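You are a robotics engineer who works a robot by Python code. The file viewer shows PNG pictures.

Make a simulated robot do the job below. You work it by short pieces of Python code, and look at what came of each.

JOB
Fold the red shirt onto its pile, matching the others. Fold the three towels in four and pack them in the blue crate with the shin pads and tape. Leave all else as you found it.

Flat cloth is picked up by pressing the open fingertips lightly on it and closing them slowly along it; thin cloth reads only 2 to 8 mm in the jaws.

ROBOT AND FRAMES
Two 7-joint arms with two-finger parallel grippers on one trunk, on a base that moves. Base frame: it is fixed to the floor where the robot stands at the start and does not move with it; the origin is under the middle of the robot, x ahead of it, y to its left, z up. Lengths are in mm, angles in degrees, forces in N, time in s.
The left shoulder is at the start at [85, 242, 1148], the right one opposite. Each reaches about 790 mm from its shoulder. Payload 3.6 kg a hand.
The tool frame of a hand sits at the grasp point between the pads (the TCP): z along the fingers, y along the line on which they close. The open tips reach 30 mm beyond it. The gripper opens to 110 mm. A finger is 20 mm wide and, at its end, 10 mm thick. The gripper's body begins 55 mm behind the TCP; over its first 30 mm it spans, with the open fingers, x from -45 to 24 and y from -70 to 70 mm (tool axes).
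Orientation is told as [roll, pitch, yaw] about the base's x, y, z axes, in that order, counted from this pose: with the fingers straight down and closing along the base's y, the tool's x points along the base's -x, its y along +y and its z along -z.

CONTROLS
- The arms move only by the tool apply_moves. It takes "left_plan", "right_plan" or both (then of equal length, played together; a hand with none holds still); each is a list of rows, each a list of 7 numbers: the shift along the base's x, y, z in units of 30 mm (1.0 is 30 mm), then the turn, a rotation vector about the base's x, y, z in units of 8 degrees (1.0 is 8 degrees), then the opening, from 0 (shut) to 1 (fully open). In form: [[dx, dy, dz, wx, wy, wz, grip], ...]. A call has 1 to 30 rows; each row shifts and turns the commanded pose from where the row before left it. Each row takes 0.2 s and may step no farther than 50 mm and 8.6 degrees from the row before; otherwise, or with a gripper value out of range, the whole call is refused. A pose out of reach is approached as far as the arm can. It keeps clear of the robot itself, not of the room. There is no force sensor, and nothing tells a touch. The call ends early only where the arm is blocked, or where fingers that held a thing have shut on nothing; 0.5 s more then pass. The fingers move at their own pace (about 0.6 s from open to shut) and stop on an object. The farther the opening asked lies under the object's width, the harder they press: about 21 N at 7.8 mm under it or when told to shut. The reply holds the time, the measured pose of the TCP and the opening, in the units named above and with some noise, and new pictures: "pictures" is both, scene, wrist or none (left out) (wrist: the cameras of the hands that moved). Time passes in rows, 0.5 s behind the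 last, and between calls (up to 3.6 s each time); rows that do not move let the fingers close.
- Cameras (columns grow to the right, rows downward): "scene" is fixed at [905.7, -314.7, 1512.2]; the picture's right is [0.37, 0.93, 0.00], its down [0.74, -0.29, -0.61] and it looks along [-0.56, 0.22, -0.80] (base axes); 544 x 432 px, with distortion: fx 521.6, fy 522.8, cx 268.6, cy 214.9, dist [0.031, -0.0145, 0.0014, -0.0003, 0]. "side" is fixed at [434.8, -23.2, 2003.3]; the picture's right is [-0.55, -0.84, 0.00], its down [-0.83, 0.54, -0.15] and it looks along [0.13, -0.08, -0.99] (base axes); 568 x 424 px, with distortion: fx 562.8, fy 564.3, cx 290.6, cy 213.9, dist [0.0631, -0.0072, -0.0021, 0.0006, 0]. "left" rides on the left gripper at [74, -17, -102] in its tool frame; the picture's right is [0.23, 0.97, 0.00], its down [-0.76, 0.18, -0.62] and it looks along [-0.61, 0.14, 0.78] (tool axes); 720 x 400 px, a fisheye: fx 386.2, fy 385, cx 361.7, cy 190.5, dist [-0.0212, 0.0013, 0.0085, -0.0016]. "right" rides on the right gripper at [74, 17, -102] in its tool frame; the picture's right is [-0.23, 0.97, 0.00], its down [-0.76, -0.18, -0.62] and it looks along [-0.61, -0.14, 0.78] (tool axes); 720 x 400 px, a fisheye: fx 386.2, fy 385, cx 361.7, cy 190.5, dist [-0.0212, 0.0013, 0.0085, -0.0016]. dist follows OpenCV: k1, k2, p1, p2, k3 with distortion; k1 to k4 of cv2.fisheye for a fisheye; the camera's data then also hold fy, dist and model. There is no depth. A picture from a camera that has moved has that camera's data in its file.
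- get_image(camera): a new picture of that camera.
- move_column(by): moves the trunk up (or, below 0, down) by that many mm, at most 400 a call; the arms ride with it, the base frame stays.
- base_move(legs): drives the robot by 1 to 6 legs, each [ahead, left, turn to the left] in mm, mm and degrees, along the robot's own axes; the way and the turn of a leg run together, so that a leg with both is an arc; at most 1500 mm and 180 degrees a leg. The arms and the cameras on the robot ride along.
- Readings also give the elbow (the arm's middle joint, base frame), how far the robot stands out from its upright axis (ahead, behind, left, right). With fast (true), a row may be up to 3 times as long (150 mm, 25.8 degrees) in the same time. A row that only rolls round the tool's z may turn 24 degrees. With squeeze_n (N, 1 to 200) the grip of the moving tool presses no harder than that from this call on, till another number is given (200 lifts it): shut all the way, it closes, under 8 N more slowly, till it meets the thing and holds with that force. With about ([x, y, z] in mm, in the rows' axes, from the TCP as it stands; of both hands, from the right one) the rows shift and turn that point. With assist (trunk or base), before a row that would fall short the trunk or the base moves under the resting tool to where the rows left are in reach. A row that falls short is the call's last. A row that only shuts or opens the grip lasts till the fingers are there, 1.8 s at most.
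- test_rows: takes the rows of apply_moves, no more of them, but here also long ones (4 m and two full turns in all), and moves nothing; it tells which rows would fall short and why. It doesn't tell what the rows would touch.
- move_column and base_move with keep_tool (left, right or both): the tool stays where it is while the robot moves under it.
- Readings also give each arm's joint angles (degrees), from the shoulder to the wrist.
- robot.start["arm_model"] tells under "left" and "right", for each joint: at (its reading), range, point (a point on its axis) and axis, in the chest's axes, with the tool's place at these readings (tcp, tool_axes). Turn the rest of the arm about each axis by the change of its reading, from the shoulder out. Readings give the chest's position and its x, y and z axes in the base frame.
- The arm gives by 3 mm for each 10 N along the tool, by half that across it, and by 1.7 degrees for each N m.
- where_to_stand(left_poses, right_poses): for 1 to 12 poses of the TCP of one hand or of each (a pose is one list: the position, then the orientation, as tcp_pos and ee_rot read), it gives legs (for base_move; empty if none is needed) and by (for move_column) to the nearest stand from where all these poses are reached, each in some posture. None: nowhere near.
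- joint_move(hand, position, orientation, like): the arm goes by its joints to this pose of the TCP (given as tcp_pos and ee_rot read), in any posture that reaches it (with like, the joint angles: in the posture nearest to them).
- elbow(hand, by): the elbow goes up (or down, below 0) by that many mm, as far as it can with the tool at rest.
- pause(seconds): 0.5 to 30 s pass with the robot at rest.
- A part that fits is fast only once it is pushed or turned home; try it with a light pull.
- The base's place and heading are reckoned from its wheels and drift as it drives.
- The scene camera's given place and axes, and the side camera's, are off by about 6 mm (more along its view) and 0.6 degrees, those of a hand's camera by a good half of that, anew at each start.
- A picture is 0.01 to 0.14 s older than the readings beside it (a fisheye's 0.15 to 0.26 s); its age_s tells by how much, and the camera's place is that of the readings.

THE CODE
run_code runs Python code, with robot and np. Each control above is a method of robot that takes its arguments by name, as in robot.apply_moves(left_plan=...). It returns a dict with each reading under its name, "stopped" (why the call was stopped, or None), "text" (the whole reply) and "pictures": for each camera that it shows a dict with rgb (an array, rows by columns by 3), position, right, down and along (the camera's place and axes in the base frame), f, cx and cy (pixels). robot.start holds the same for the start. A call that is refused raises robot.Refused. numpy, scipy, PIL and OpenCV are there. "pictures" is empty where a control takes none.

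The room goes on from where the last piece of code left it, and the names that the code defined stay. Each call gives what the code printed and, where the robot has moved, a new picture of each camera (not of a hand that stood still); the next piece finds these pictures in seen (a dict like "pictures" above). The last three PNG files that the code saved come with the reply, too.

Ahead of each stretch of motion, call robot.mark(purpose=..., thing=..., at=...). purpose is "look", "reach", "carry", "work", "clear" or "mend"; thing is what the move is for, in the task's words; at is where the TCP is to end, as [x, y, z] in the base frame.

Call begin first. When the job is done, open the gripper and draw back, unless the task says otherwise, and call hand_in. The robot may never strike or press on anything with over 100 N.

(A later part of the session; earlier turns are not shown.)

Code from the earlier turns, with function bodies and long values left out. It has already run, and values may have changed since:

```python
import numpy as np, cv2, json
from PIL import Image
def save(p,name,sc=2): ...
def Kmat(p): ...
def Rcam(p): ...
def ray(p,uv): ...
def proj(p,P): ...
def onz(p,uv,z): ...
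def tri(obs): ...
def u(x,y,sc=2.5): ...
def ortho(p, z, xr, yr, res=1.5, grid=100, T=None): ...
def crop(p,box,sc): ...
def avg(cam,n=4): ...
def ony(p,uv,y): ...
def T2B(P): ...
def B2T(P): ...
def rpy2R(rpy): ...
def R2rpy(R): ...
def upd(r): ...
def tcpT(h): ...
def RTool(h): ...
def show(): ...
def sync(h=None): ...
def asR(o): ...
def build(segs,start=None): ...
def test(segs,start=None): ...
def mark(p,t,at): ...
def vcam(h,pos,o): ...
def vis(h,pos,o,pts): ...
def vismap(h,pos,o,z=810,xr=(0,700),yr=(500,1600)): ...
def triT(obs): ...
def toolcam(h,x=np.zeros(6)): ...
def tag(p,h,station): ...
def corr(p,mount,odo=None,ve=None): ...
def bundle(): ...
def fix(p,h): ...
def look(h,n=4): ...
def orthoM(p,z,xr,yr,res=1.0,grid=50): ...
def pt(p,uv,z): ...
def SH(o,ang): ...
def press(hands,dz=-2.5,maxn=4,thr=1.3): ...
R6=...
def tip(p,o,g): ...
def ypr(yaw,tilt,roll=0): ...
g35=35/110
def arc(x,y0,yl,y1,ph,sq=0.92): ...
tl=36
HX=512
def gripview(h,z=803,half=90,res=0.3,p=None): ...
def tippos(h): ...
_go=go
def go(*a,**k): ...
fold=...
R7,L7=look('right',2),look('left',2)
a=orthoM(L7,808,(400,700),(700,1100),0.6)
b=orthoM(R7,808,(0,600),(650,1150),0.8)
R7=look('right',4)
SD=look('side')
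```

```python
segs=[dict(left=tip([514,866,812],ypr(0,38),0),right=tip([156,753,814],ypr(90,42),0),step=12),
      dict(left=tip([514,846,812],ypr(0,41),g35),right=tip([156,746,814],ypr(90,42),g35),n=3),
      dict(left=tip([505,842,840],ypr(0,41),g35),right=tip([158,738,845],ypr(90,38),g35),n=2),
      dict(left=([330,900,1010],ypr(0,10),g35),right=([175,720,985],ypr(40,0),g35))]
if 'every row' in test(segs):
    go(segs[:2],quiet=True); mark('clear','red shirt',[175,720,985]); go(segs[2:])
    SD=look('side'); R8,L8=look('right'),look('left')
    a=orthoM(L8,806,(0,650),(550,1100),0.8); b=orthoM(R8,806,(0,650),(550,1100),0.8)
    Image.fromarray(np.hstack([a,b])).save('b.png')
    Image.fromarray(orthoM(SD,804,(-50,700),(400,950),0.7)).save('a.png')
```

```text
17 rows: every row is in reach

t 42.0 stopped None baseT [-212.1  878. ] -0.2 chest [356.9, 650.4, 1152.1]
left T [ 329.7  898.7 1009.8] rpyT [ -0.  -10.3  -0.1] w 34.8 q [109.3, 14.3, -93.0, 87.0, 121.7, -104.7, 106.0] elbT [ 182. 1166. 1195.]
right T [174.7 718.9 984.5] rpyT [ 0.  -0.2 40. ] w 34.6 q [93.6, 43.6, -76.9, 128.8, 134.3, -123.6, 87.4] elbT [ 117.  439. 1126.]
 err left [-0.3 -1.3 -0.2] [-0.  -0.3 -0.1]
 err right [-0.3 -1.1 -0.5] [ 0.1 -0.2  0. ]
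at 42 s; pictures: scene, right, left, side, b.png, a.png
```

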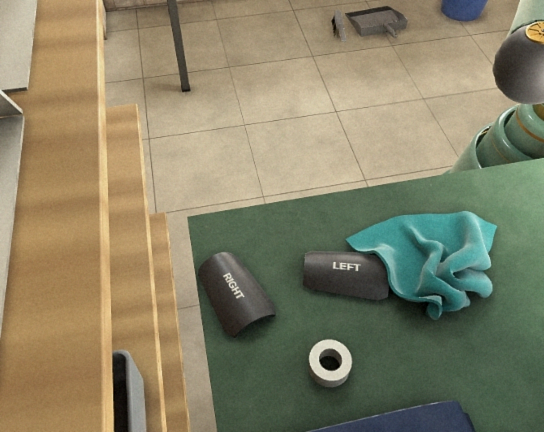

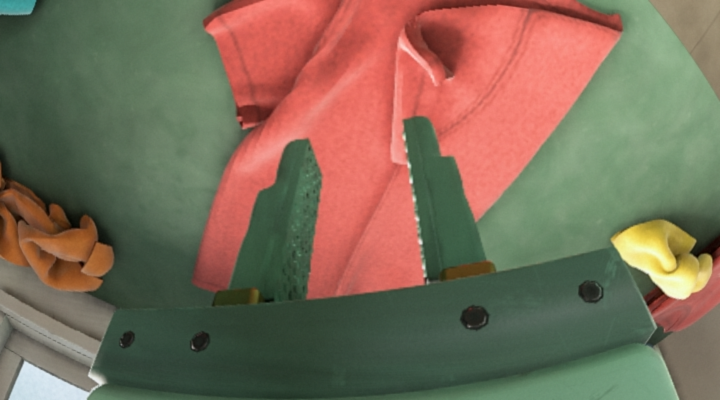

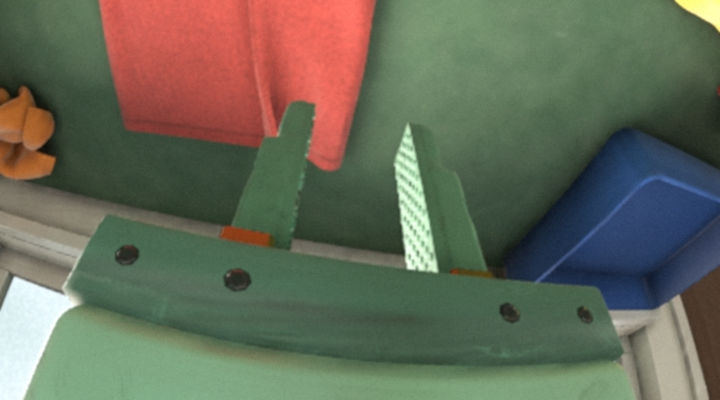

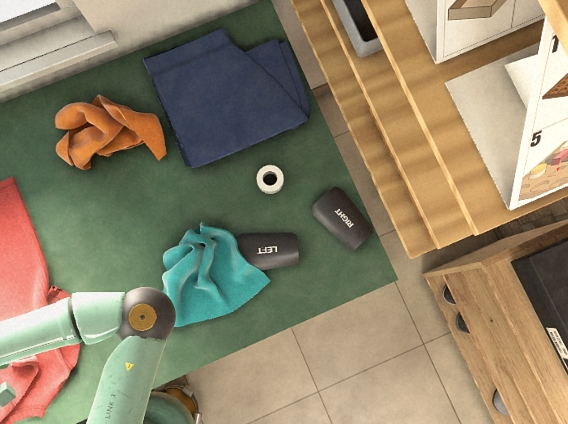

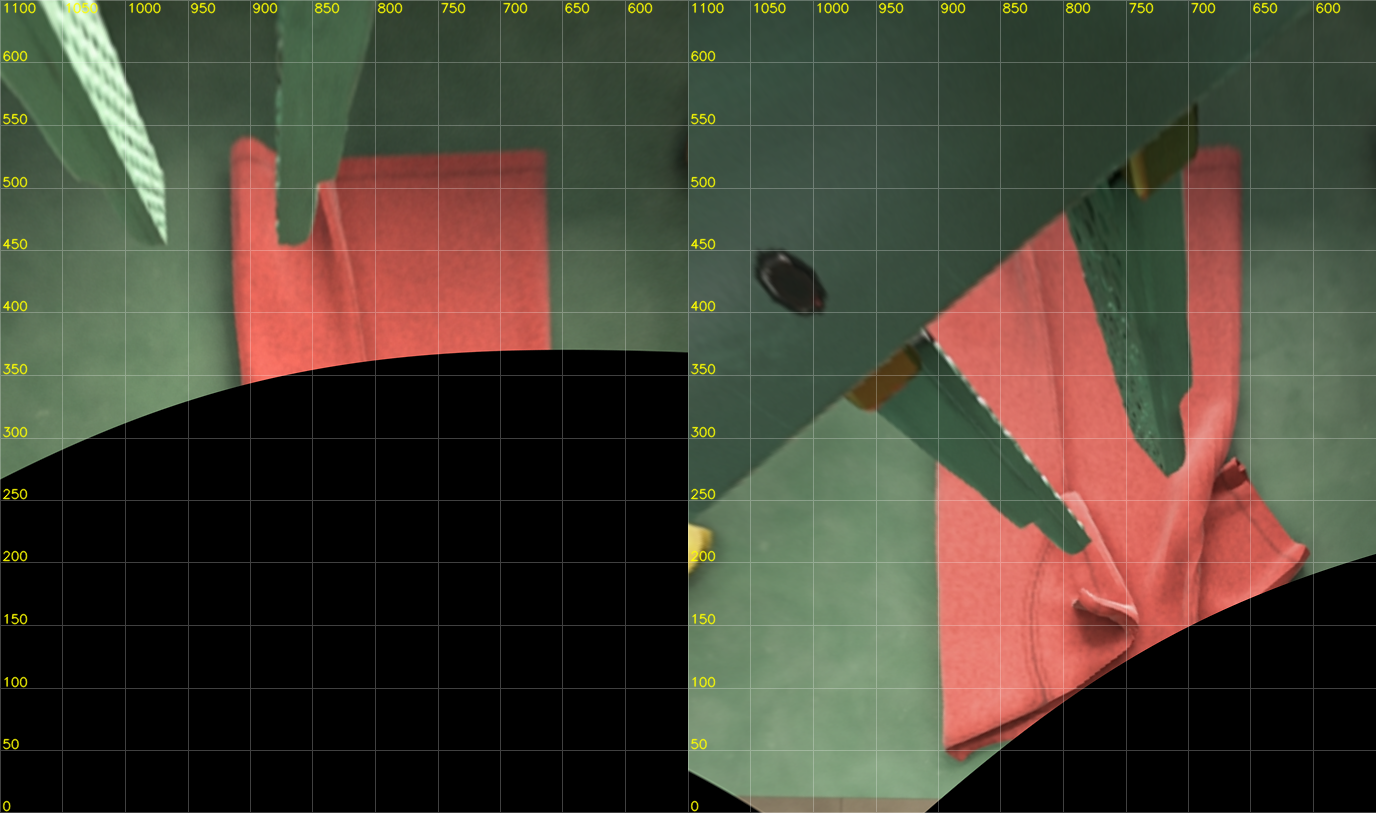

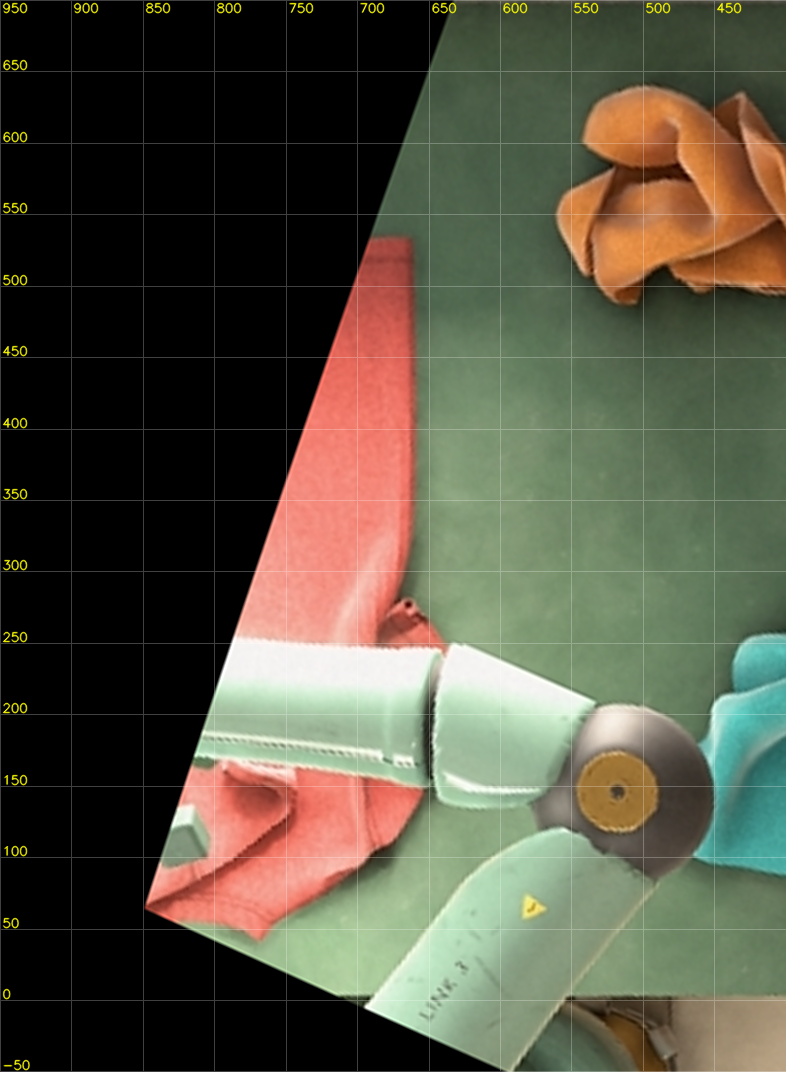

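```python
def gcrop(p,box,sc,step=10):
    im=crop(p,box,sc).copy()
    for x in range(int(np.ceil(box[0]/step))*step,box[2],step):
        c=int((x-box[0]+.5)*sc); cv2.line(im,(c,0),(c,8),(255,255,0),1)
        if x%(2*step)==0: cv2.putText(im,str(x),(c-12,22),0,.42,(255,255,0),1,cv2.LINE_AA)
    for y in range(int(np.ceil(box[1]/step))*step,box[3],step):
        r=int((y-box[1]+.5)*sc); cv2.line(im,(0,r),(8,r),(255,255,0),1)
        if y%(2*step)==0: cv2.putText(im,str(y),(10,r+4),0,.42,(255,255,0),1,cv2.LINE_AA)
    return im
def cp(box,sc,x,y): return (box[0]+(x+.5)/sc-.5,box[1]+(y+.5)/sc-.5)
Image.fromarray(gcrop(R8,(180,0,500,190),4)).save('a.png')
Image.fromarray(gcrop(SD,(0,270,110,424),7)).save('b.png')
```

```text
at 42 s; pictures: a.png, b.png
```

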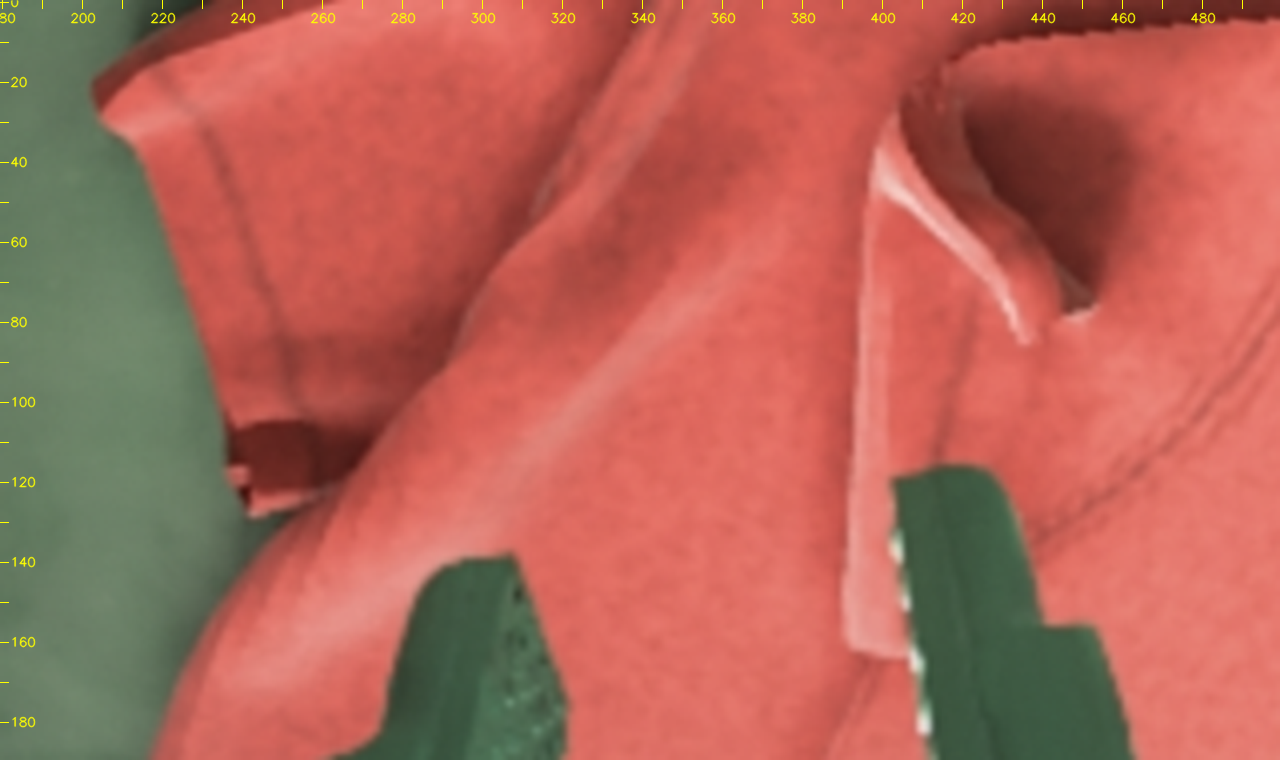

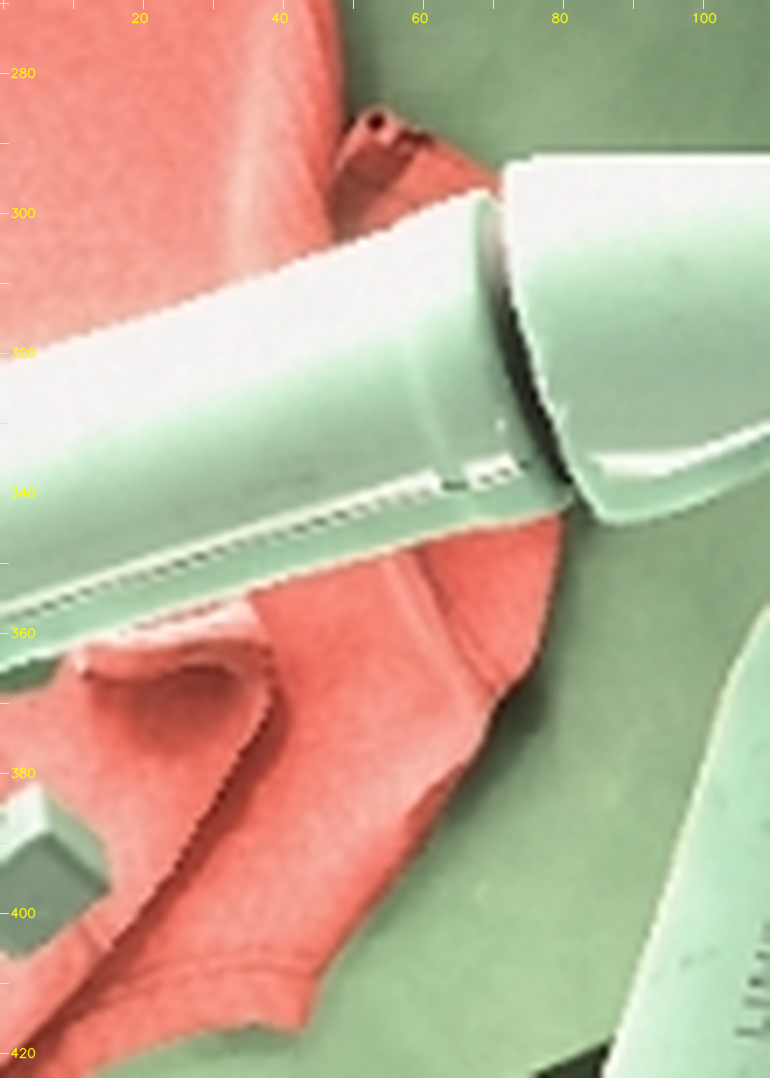

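```python
print('tip',triT([(R8,(452,78)),(SD,(11,365))]))
print('hinge',triT([(R8,(412,19)),(SD,(38,368))]))
print('cuffR2',triT([(R8,(239,118)),(SD,(54,287))]))
print('neck fold',pt(R8,(622,32),808),pt(R8,(560,118),808),pt(R8,(482,215),808))
print('cuffR1',triT([(R8,(204,25)),(R6,(187,78))]))
print(B2T(R8['position']),B2T(SD['position']))
```

```text
tip (array([159.9, 779.3, 837. ]), [1.2, 1.2])
hinge (array([135.9, 735.7, 832. ]), [3.2, 3.2])
cuffR2 (array([273.7, 659. , 811.9]), [1.7, 1.7])
neck fold [ 51.27101391 893.65910285 808.        ] [146.70202332 895.78280006 808.        ] [269.23629558 899.88584641 808.        ]
cuffR1 (array([215.3, 603.2, 800. ]), [2.0, 2.0])
[ 103.15485511  683.87095731 1078.92603355] [  49.55772314  225.65329421 2005.1724406 ]
at 42 s; pictures: none, as the robot has not moved
```

```python
mark('mend','red shirt',[150,750,848])
go([dict(right=tip([150,758,870],ypr(0,0),72/110)),dict(right=tip([149,761,818],ypr(0,0),72/110),step=20)])
Image.fromarray(crop(look('right',2),(110,0,610,320),2)).save('a.png')
```

```text
t 43.9 stopped None baseT [-212.1  878. ] -0.2 chest [356.7, 650.6, 1152.4]
left T [ 330.2  898.7 1010. ] rpyT [ -0.  -10.2  -0.1] w 34.8 q [109.2, 14.1, -93.1, 86.7, 121.8, -104.8, 105.9] elbT [ 183. 1165. 1195.]
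right T [148.6 760.3 847.2] rpyT [0.  0.2 0.1] w 71.5 q [78.9, 36.4, -90.7, 126.7, 103.3, -109.0, 125.2] elbT [ 123.  472. 1051.]
 err right [-0.4 -0.7 -0.8] [-0.   0.2  0.1]
at 44 s; pictures: scene, right, side, a.png
```

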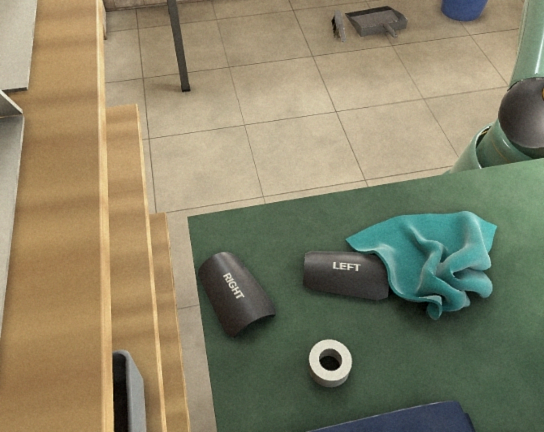

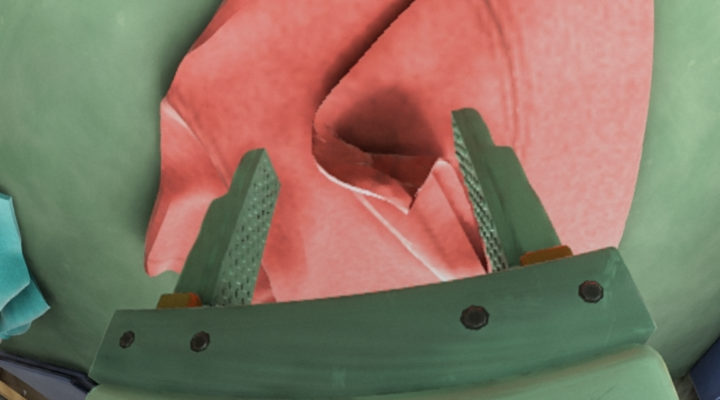

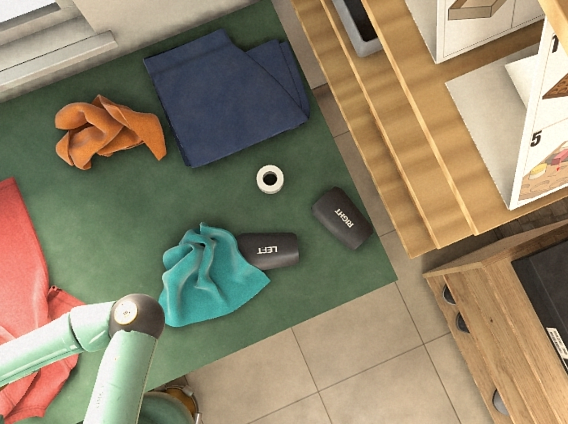

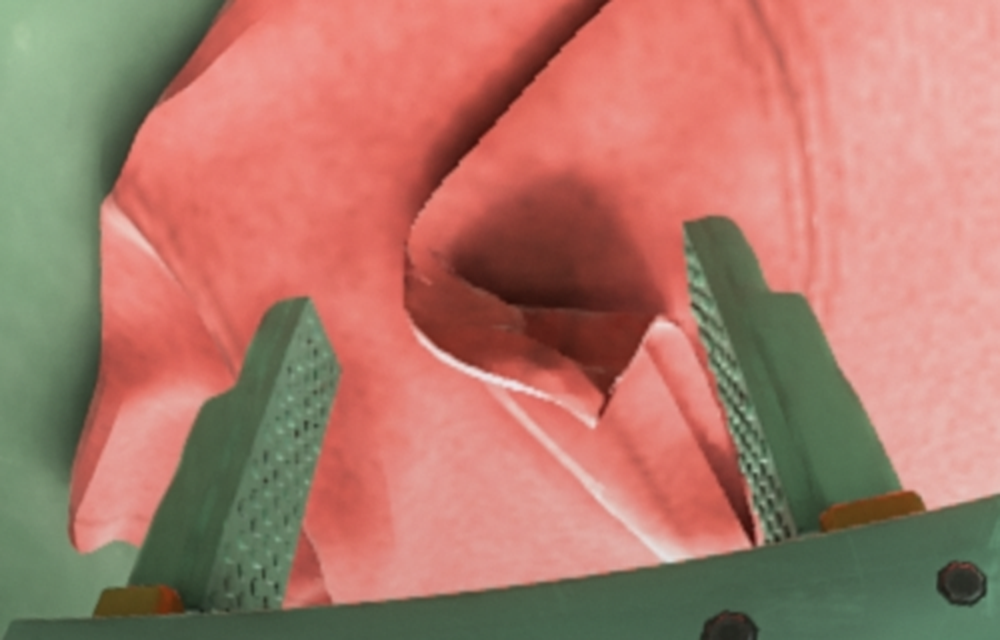

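```python
R9=look('right',2)
print('tipA',triT([(R8,(453,77)),(R9,(441,159))]),'tipB',triT([(R8,(436,85)),(R9,(408,211))]),'hinge',triT([(R8,(405,25)),(R9,(314,145))]))
```

```text
tipA (array([165.8, 791.5, 808.3]), [0.6, 0.6]) tipB (array([171.4, 774.7, 831.4]), [1.0, 1.0]) hinge (array([149. , 740.2, 805.6]), [0.2, 0.2])
at 44 s; pictures: none, as the robot has not moved
```

```python
go([dict(right=tip([157,760,817],ypr(0,0),68/110)),dict(right=tip([157,752,817],ypr(0,0),0),n=5),dict(right=(None,None,0))])
Image.fromarray(crop(look('right',1),(110,0,610,320),2)).save('a.png')
```

```text
t 45.4 stopped None baseT [-212.1  878. ] -0.2 chest [356.9, 650.7, 1151.9]
left T [ 330.2  898.9 1009.9] rpyT [ -0.  -10.2  -0.1] w 34.8 q [109.3, 14.2, -93.0, 86.8, 121.9, -104.8, 105.9] elbT [ 183. 1165. 1195.]
right T [156.3 752.1 846.7] rpyT [ 0.  -0.1  0.1] w 4.1 q [77.8, 37.9, -89.0, 126.1, 103.2, -109.6, 123.0] elbT [ 117.  465. 1048.]
 err right [-0.7  0.1 -0.3] [ 0.  -0.1  0.1]
at 46 s; pictures: scene, right, side, a.png
```

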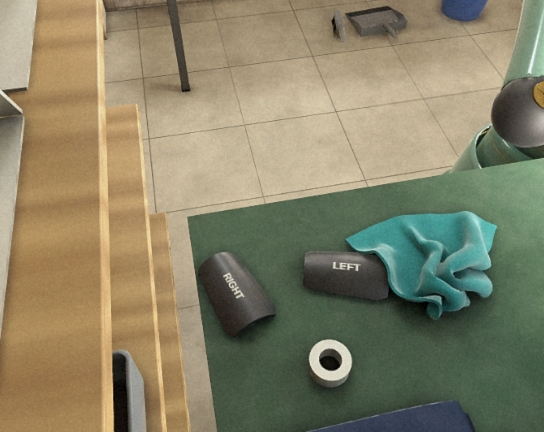

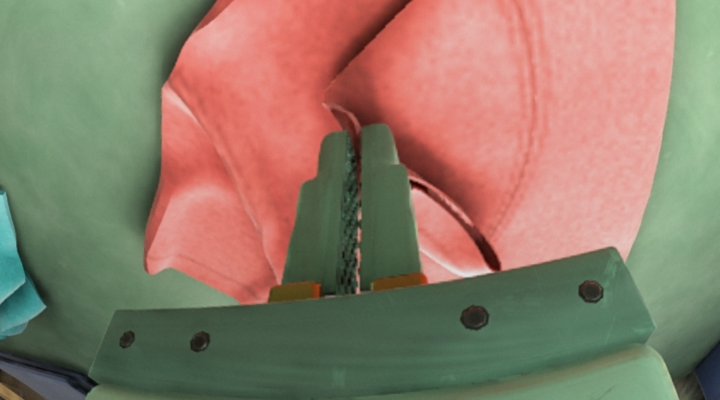

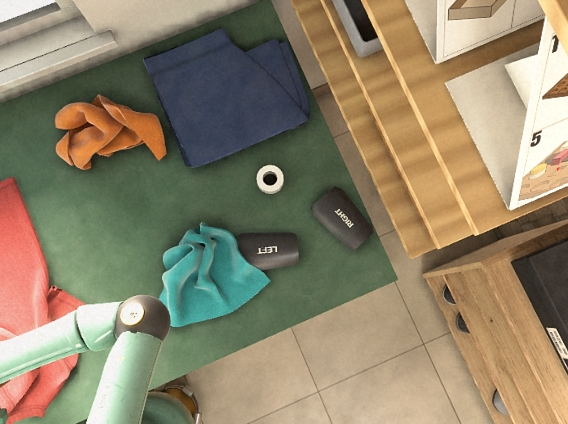

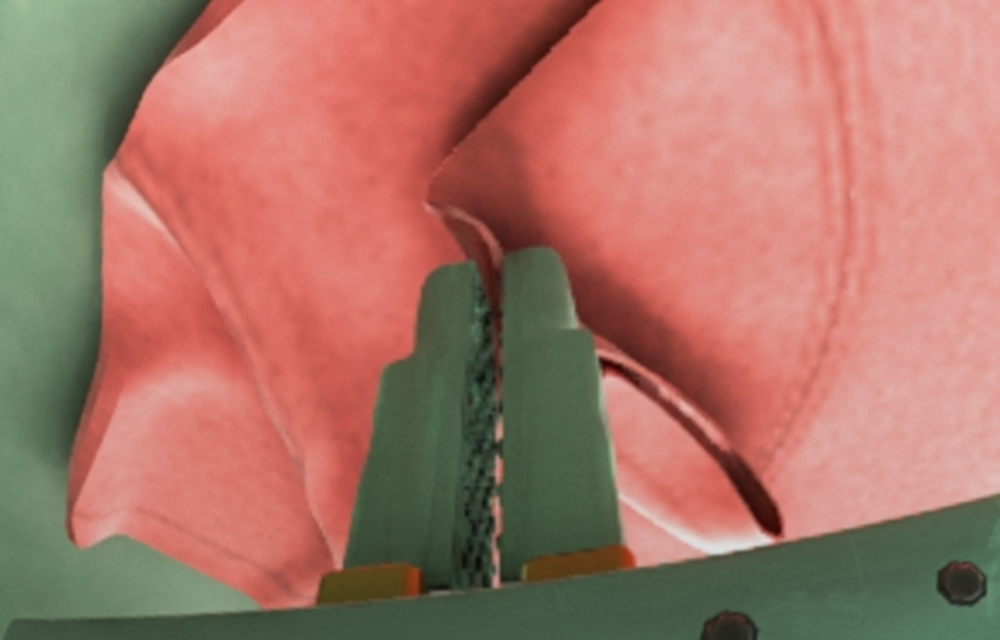

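```python
segs=[dict(right=tip([157,760,852],ypr(0,0),0),left=([305,975,1005],ypr(-25,10),g35),step=28),
      dict(right=tip([157,795,900],ypr(0,0),0),left=([275,1060,1000],ypr(-55,10),g35),step=28),
      dict(right=tip([157,845,933],ypr(0,0),0),left=([250,1130,1000],ypr(-85,10),g35),step=28),
      dict(right=tip([157,905,943],ypr(0,0),0),step=25),
      dict(right=tip([157,955,922],ypr(0,0),0),step=25),
      dict(right=tip([157,985,892],ypr(0,0),0),step=22)]
if 'every row' in test(segs):
    go(segs); R9,L9=look('right',2),look('left',2)
    a=orthoM(L9,806,(0,650),(650,1150),0.8); b=orthoM(R9,806,(0,650),(650,1150),0.8)
    Image.fromarray(np.hstack([a,b])).save('b.png')
```

```text
19 rows: every row is in reach
t 50.4 stopped None baseT [-212.1  878. ] -0.2 chest [357.0, 650.8, 1151.7]
left T [ 250.7 1128.5 1000.3] rpyT [ -0.  -10.2 -85. ] w 34.8 q [92.4, 59.8, -72.5, 114.2, 132.8, -113.0, 6.9] elbT [  58. 1373. 1132.]
right T [156.1 984.  921.3] rpyT [ 0.  -0.1  0.1] w 3.8 q [93.1, -6.0, -90.1, 94.8, 118.9, -111.3, 136.5] elbT [ 179.  695. 1109.]
 err left [ 0.7 -1.5  0.3] [-0.2 -0.  -0. ]
 err right [-0.9 -1.  -0.7] [ 0.  -0.1  0.1]
at 50 s; pictures: scene, right, left, side, b.png
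```

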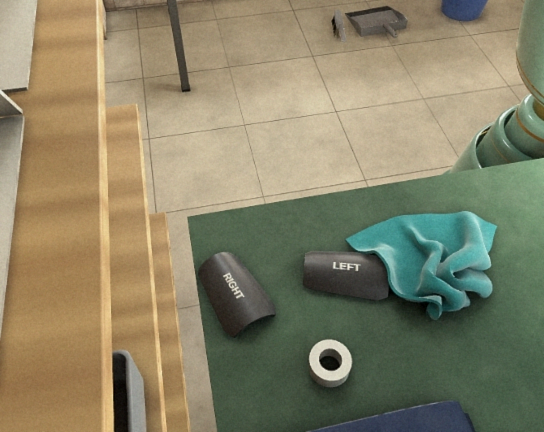

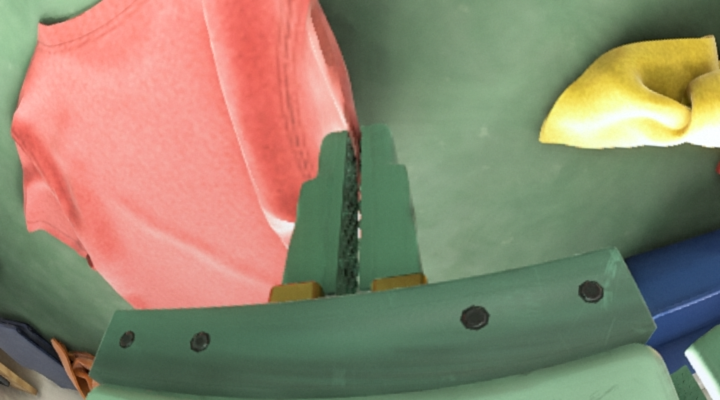

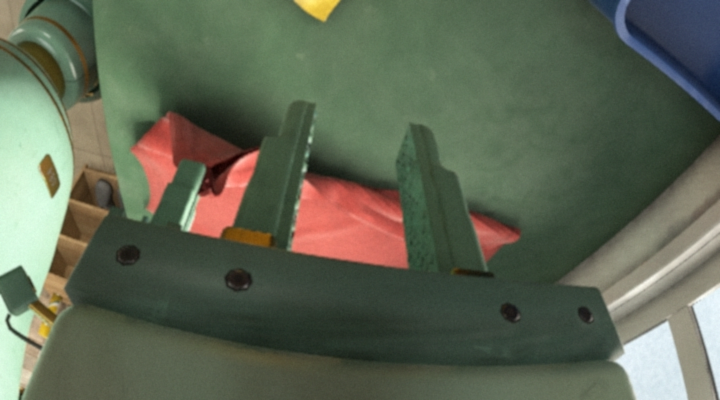

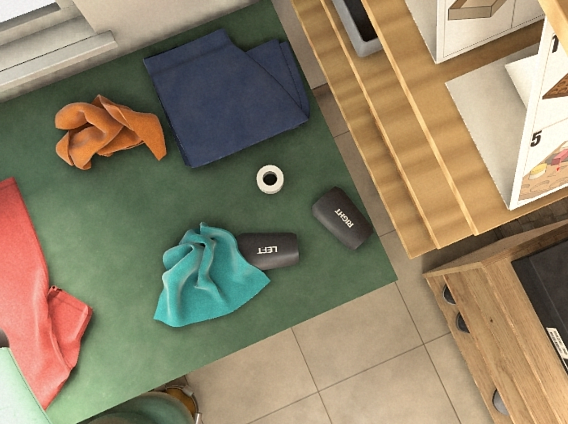

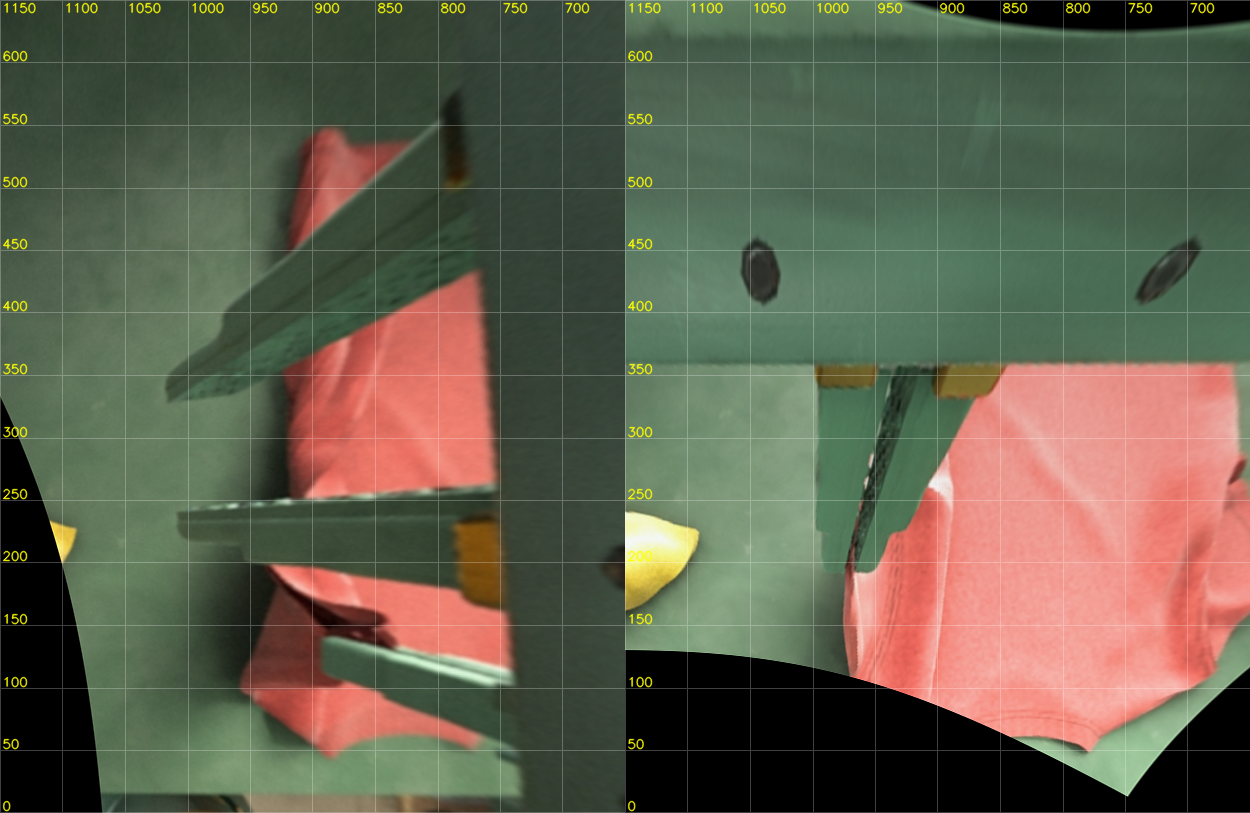

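```python
segs=[dict(right=tip([157,950,918],ypr(0,0),0),step=25),
      dict(right=tip([157,905,925],ypr(0,0,8),0),step=25),
      dict(right=tip([157,860,905],ypr(0,0,18),0),step=25),
      dict(right=tip([157,825,870],ypr(0,0,28),0),step=25),
      dict(right=tip([157,806,835],ypr(0,0,38),0),step=20)]
if 'every row' in test(segs):
    go(segs); R9,L9=look('right',2),look('left',2)
    a=orthoM(L9,806,(0,650),(650,1150),0.8); b=orthoM(R9,806,(0,650),(650,1150),0.8)
    Image.fromarray(np.hstack([a,b])).save('b.png')
```

```text
13 rows: every row is in reach
t 53.5 stopped None baseT [-212.1  878. ] -0.2 chest [356.8, 650.9, 1152.5]
left T [ 250.6 1128.6 1000.6] rpyT [  0.  -10.2 -84.9] w 34.8 q [92.2, 59.8, -72.5, 114.2, 132.8, -112.9, 6.8] elbT [  58. 1373. 1132.]
right T [156.8 787.2 858.3] rpyT [38.  -0.3 -0.2] w 3.8 q [50.5, 50.0, -63.0, 127.9, 92.8, -72.6, 85.4] elbT [ 25. 412. 989.]
 err right [-0.2 -0.4 -0.3] [-0.  -0.3 -0.2]
at 54 s; pictures: scene, right, side, b.png
```

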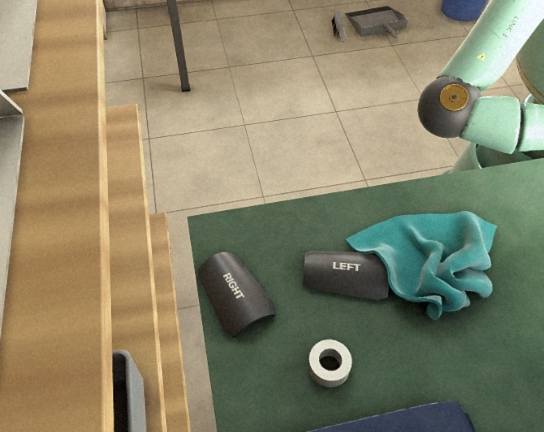

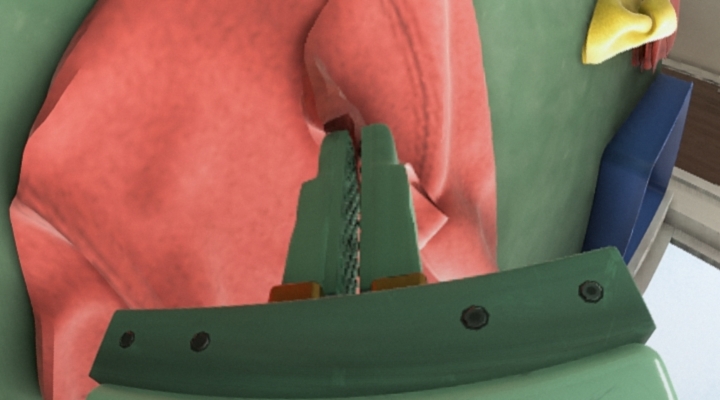

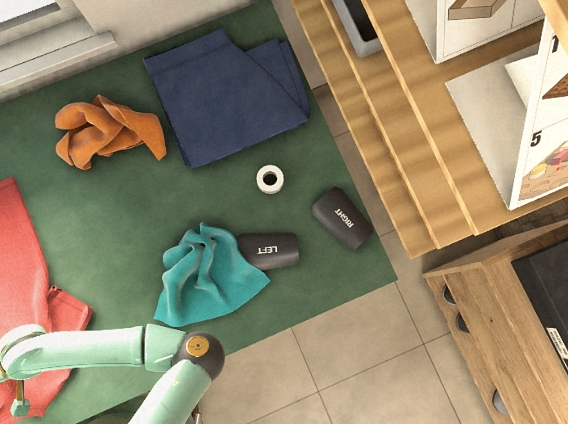

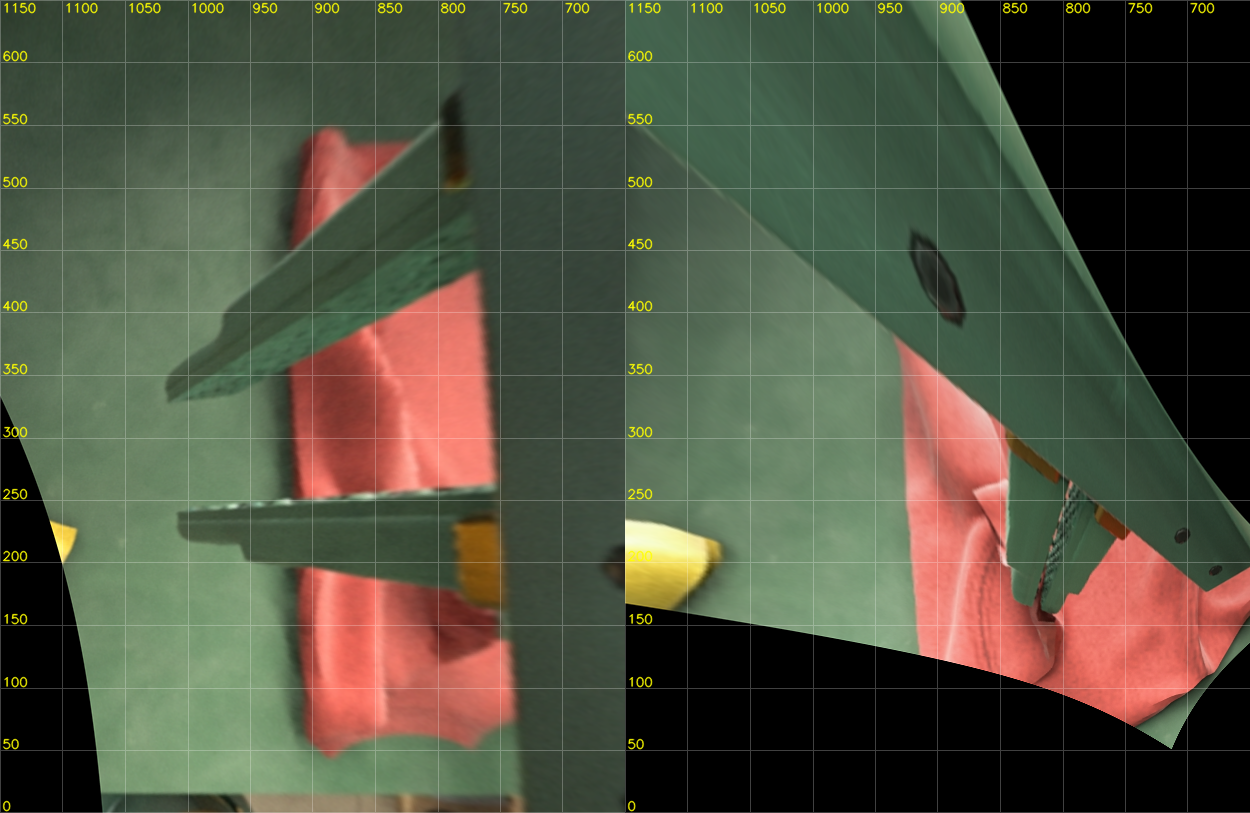

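```python
go([dict(right=tip([155,779,822],ypr(0,0,46),0),step=10)])
R9,L9=look('right',1),look('left',2)
a=orthoM(L9,808,(0,400),(700,1000),0.5); b=orthoM(R9,808,(0,400),(700,1000),0.5)
Image.fromarray(np.hstack([a,b])).save('b.png')
```

```text
t 55.0 stopped None baseT [-212.1  878. ] -0.2 chest [356.8, 650.8, 1152.4]
left T [ 250.6 1128.5 1000.3] rpyT [  0.  -10.2 -84.9] w 34.8 q [92.2, 59.8, -72.5, 114.2, 132.7, -112.9, 6.8] elbT [  58. 1373. 1132.]
right T [154.7 757.3 842.5] rpyT [45.8 -0.1  0.1] w 3.8 q [42.1, 56.9, -58.4, 124.8, 99.5, -60.4, 65.0] elbT [-15. 386. 995.]
 err right [-0.3 -0.1 -0.3] [-0.2 -0.1  0.1]
at 55 s; pictures: scene, right, side, b.png
```

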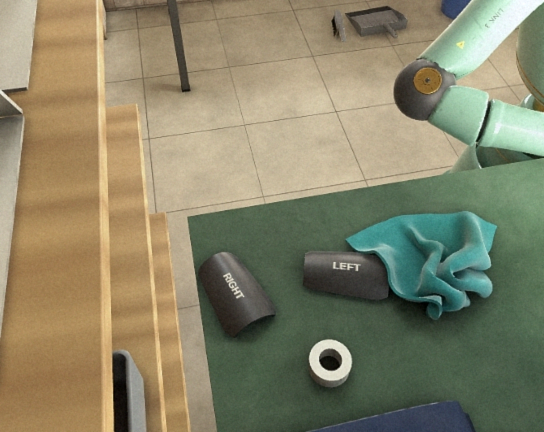

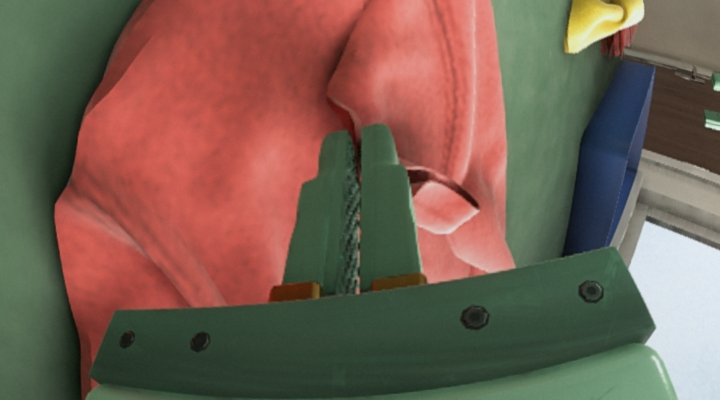

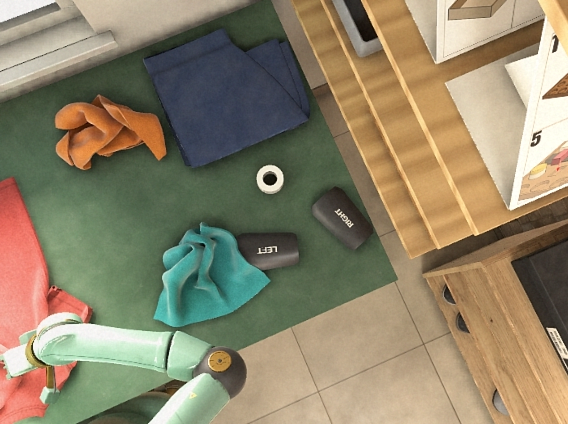

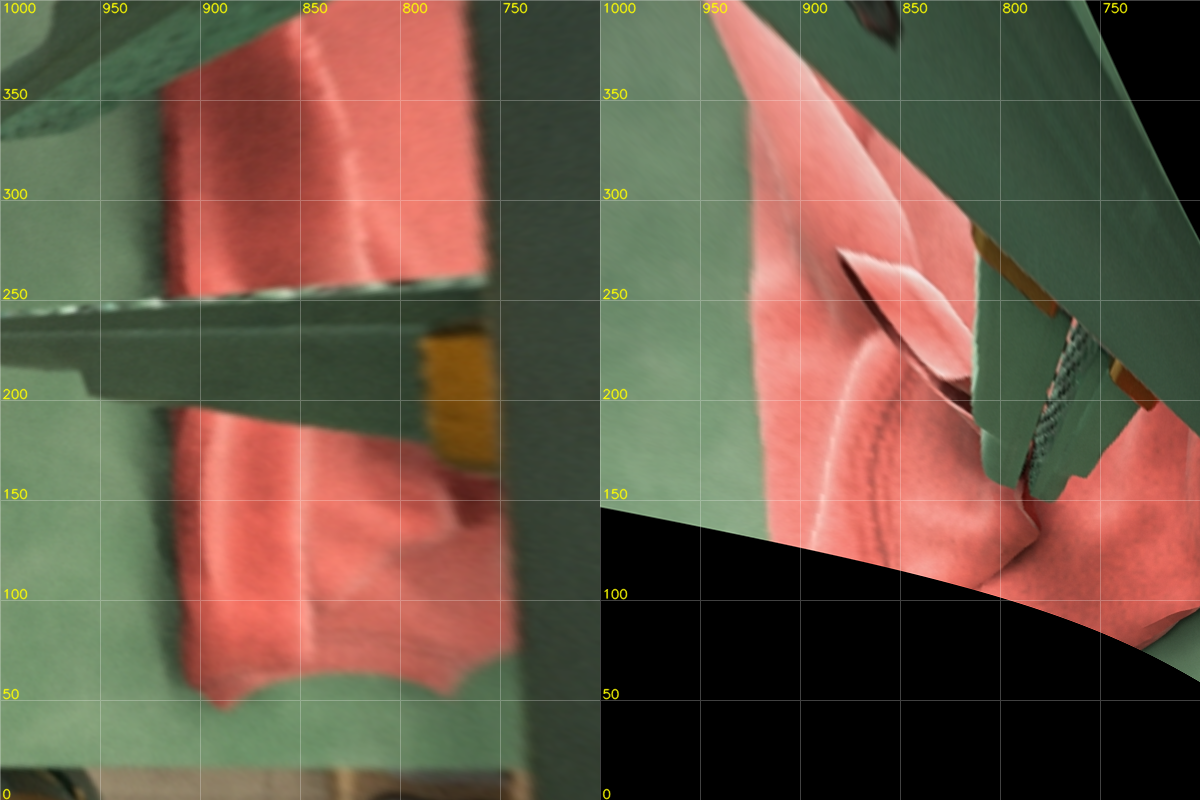

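```python
segs=[dict(right=tip([153,767,821],ypr(0,0,50),0),n=2),
      dict(right=tip([153,765,821],ypr(0,0,50),15/110),n=2),
      dict(right=tip([156,738,824],ypr(0,0,50),15/110),step=12),
      dict(right=tip([165,715,875],ypr(0,0,35),g35)),
      dict(right=([185,690,985],ypr(0,0,0),g35),left=([230,1010,1010],ypr(-70,8),g35))]
if 'every row' in test(segs):
    go(segs[:3],quiet=True); mark('clear','red shirt',[185,690,985]); go(segs[3:])
    SD=look('side'); R9,L9=look('right',3),look('left',3)
    a=orthoM(L9,808,(0,600),(500,1000),0.75); b=orthoM(R9,808,(0,600),(500,1000),0.75)
    Image.fromarray(np.hstack([a,b])).save('b.png')
    Image.fromarray(orthoM(SD,804,(-50,600),(400,950),0.7)).save('a.png')
```

```text
14 rows: every row is in reach

t 58.8 stopped None baseT [-212.1  878. ] -0.2 chest [357.2, 650.7, 1151.8]
left T [ 230.2 1008.3 1010.6] rpyT [  0.   -8.2 -69.9] w 34.8 q [100.1, 41.9, -79.8, 118.4, 129.4, -110.6, 43.0] elbT [ 129. 1304. 1152.]
right T [185.1 689.  984.6] rpyT [ 0.1  0.1 -0.1] w 34.8 q [94.2, 49.3, -77.4, 128.0, 133.9, -122.2, 120.5] elbT [  97.  416. 1131.]
 err left [ 0.2 -1.7  0.6] [-0.2 -0.1  0.1]
 err right [ 0.1 -1.  -0.4] [ 0.1  0.1 -0.1]
at 59 s; pictures: scene, right, left, side, b.png, a.png
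```

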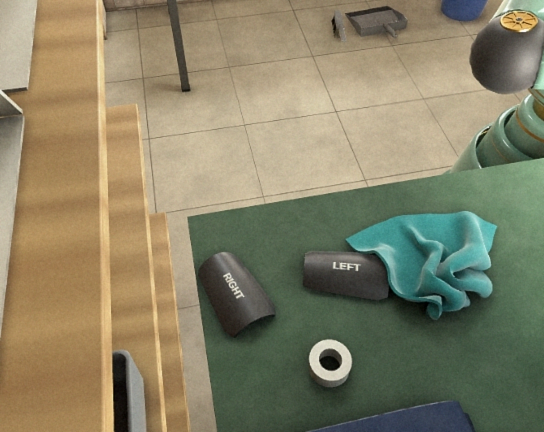

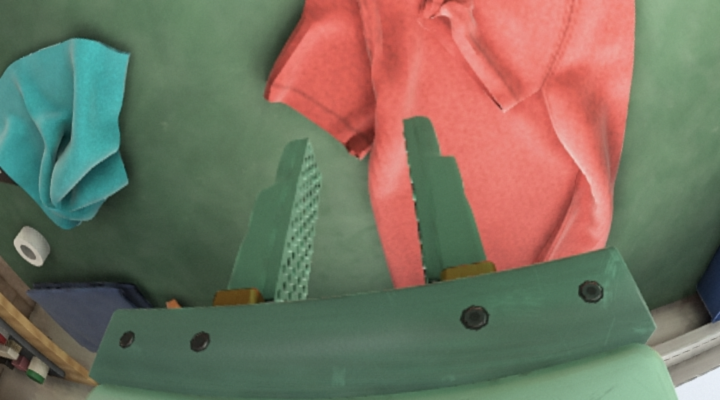

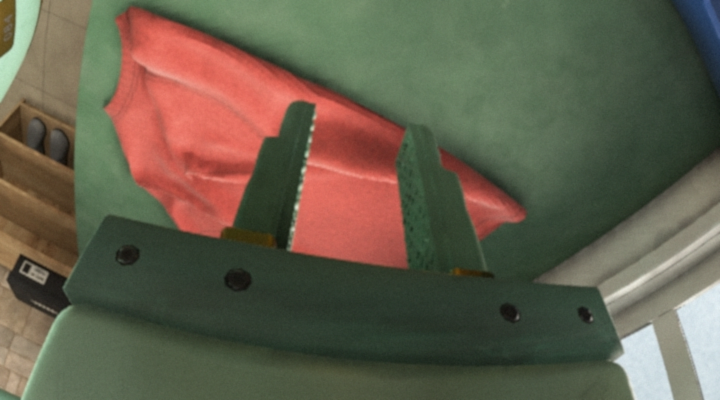

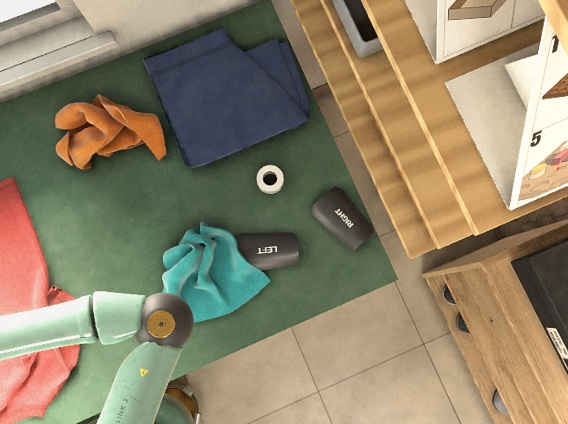

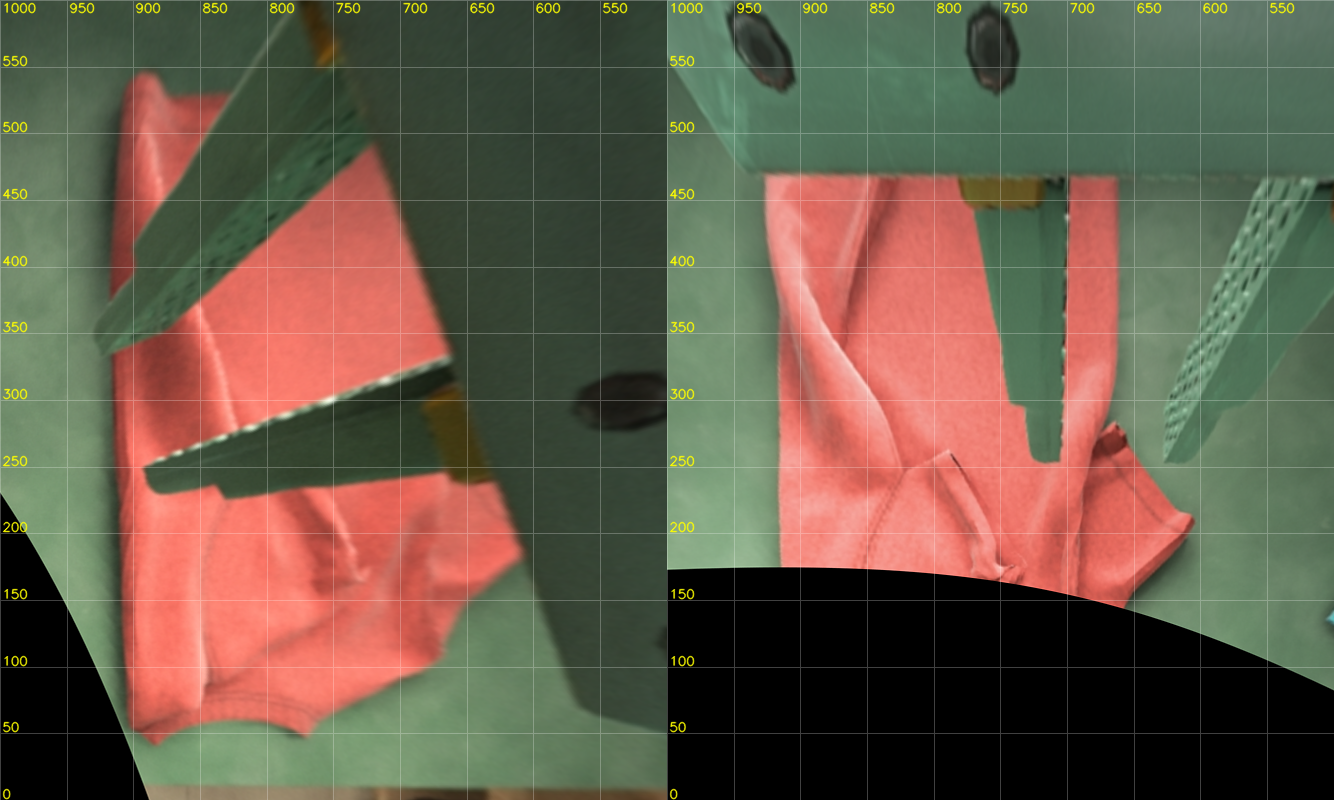

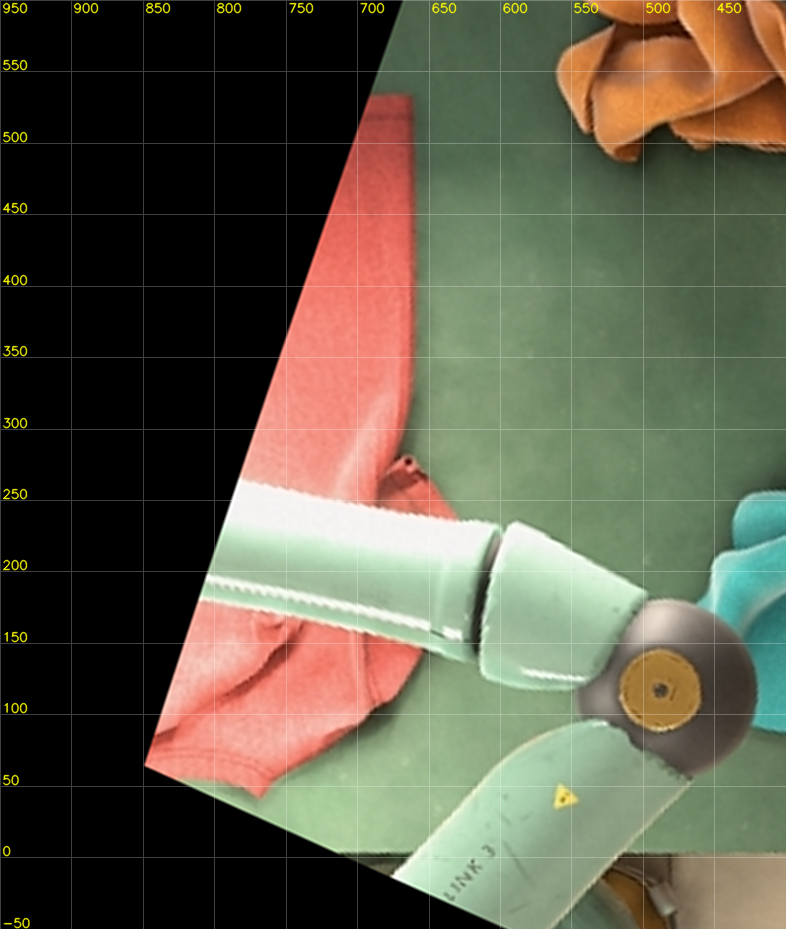

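```python
Image.fromarray(gcrop(R9,(240,0,660,300),3.2,20)).save('a.png')
Image.fromarray(gcrop(L9,(80,0,540,280),3,20)).save('b.png')
print(B2T(R9['position']),B2T(L9['position']))
```

```text
[ 108.02979867  707.90473142 1079.23446599] [ 183.32755224 1084.16057954 1099.7022975 ]
at 59 s; pictures: a.png, b.png
```

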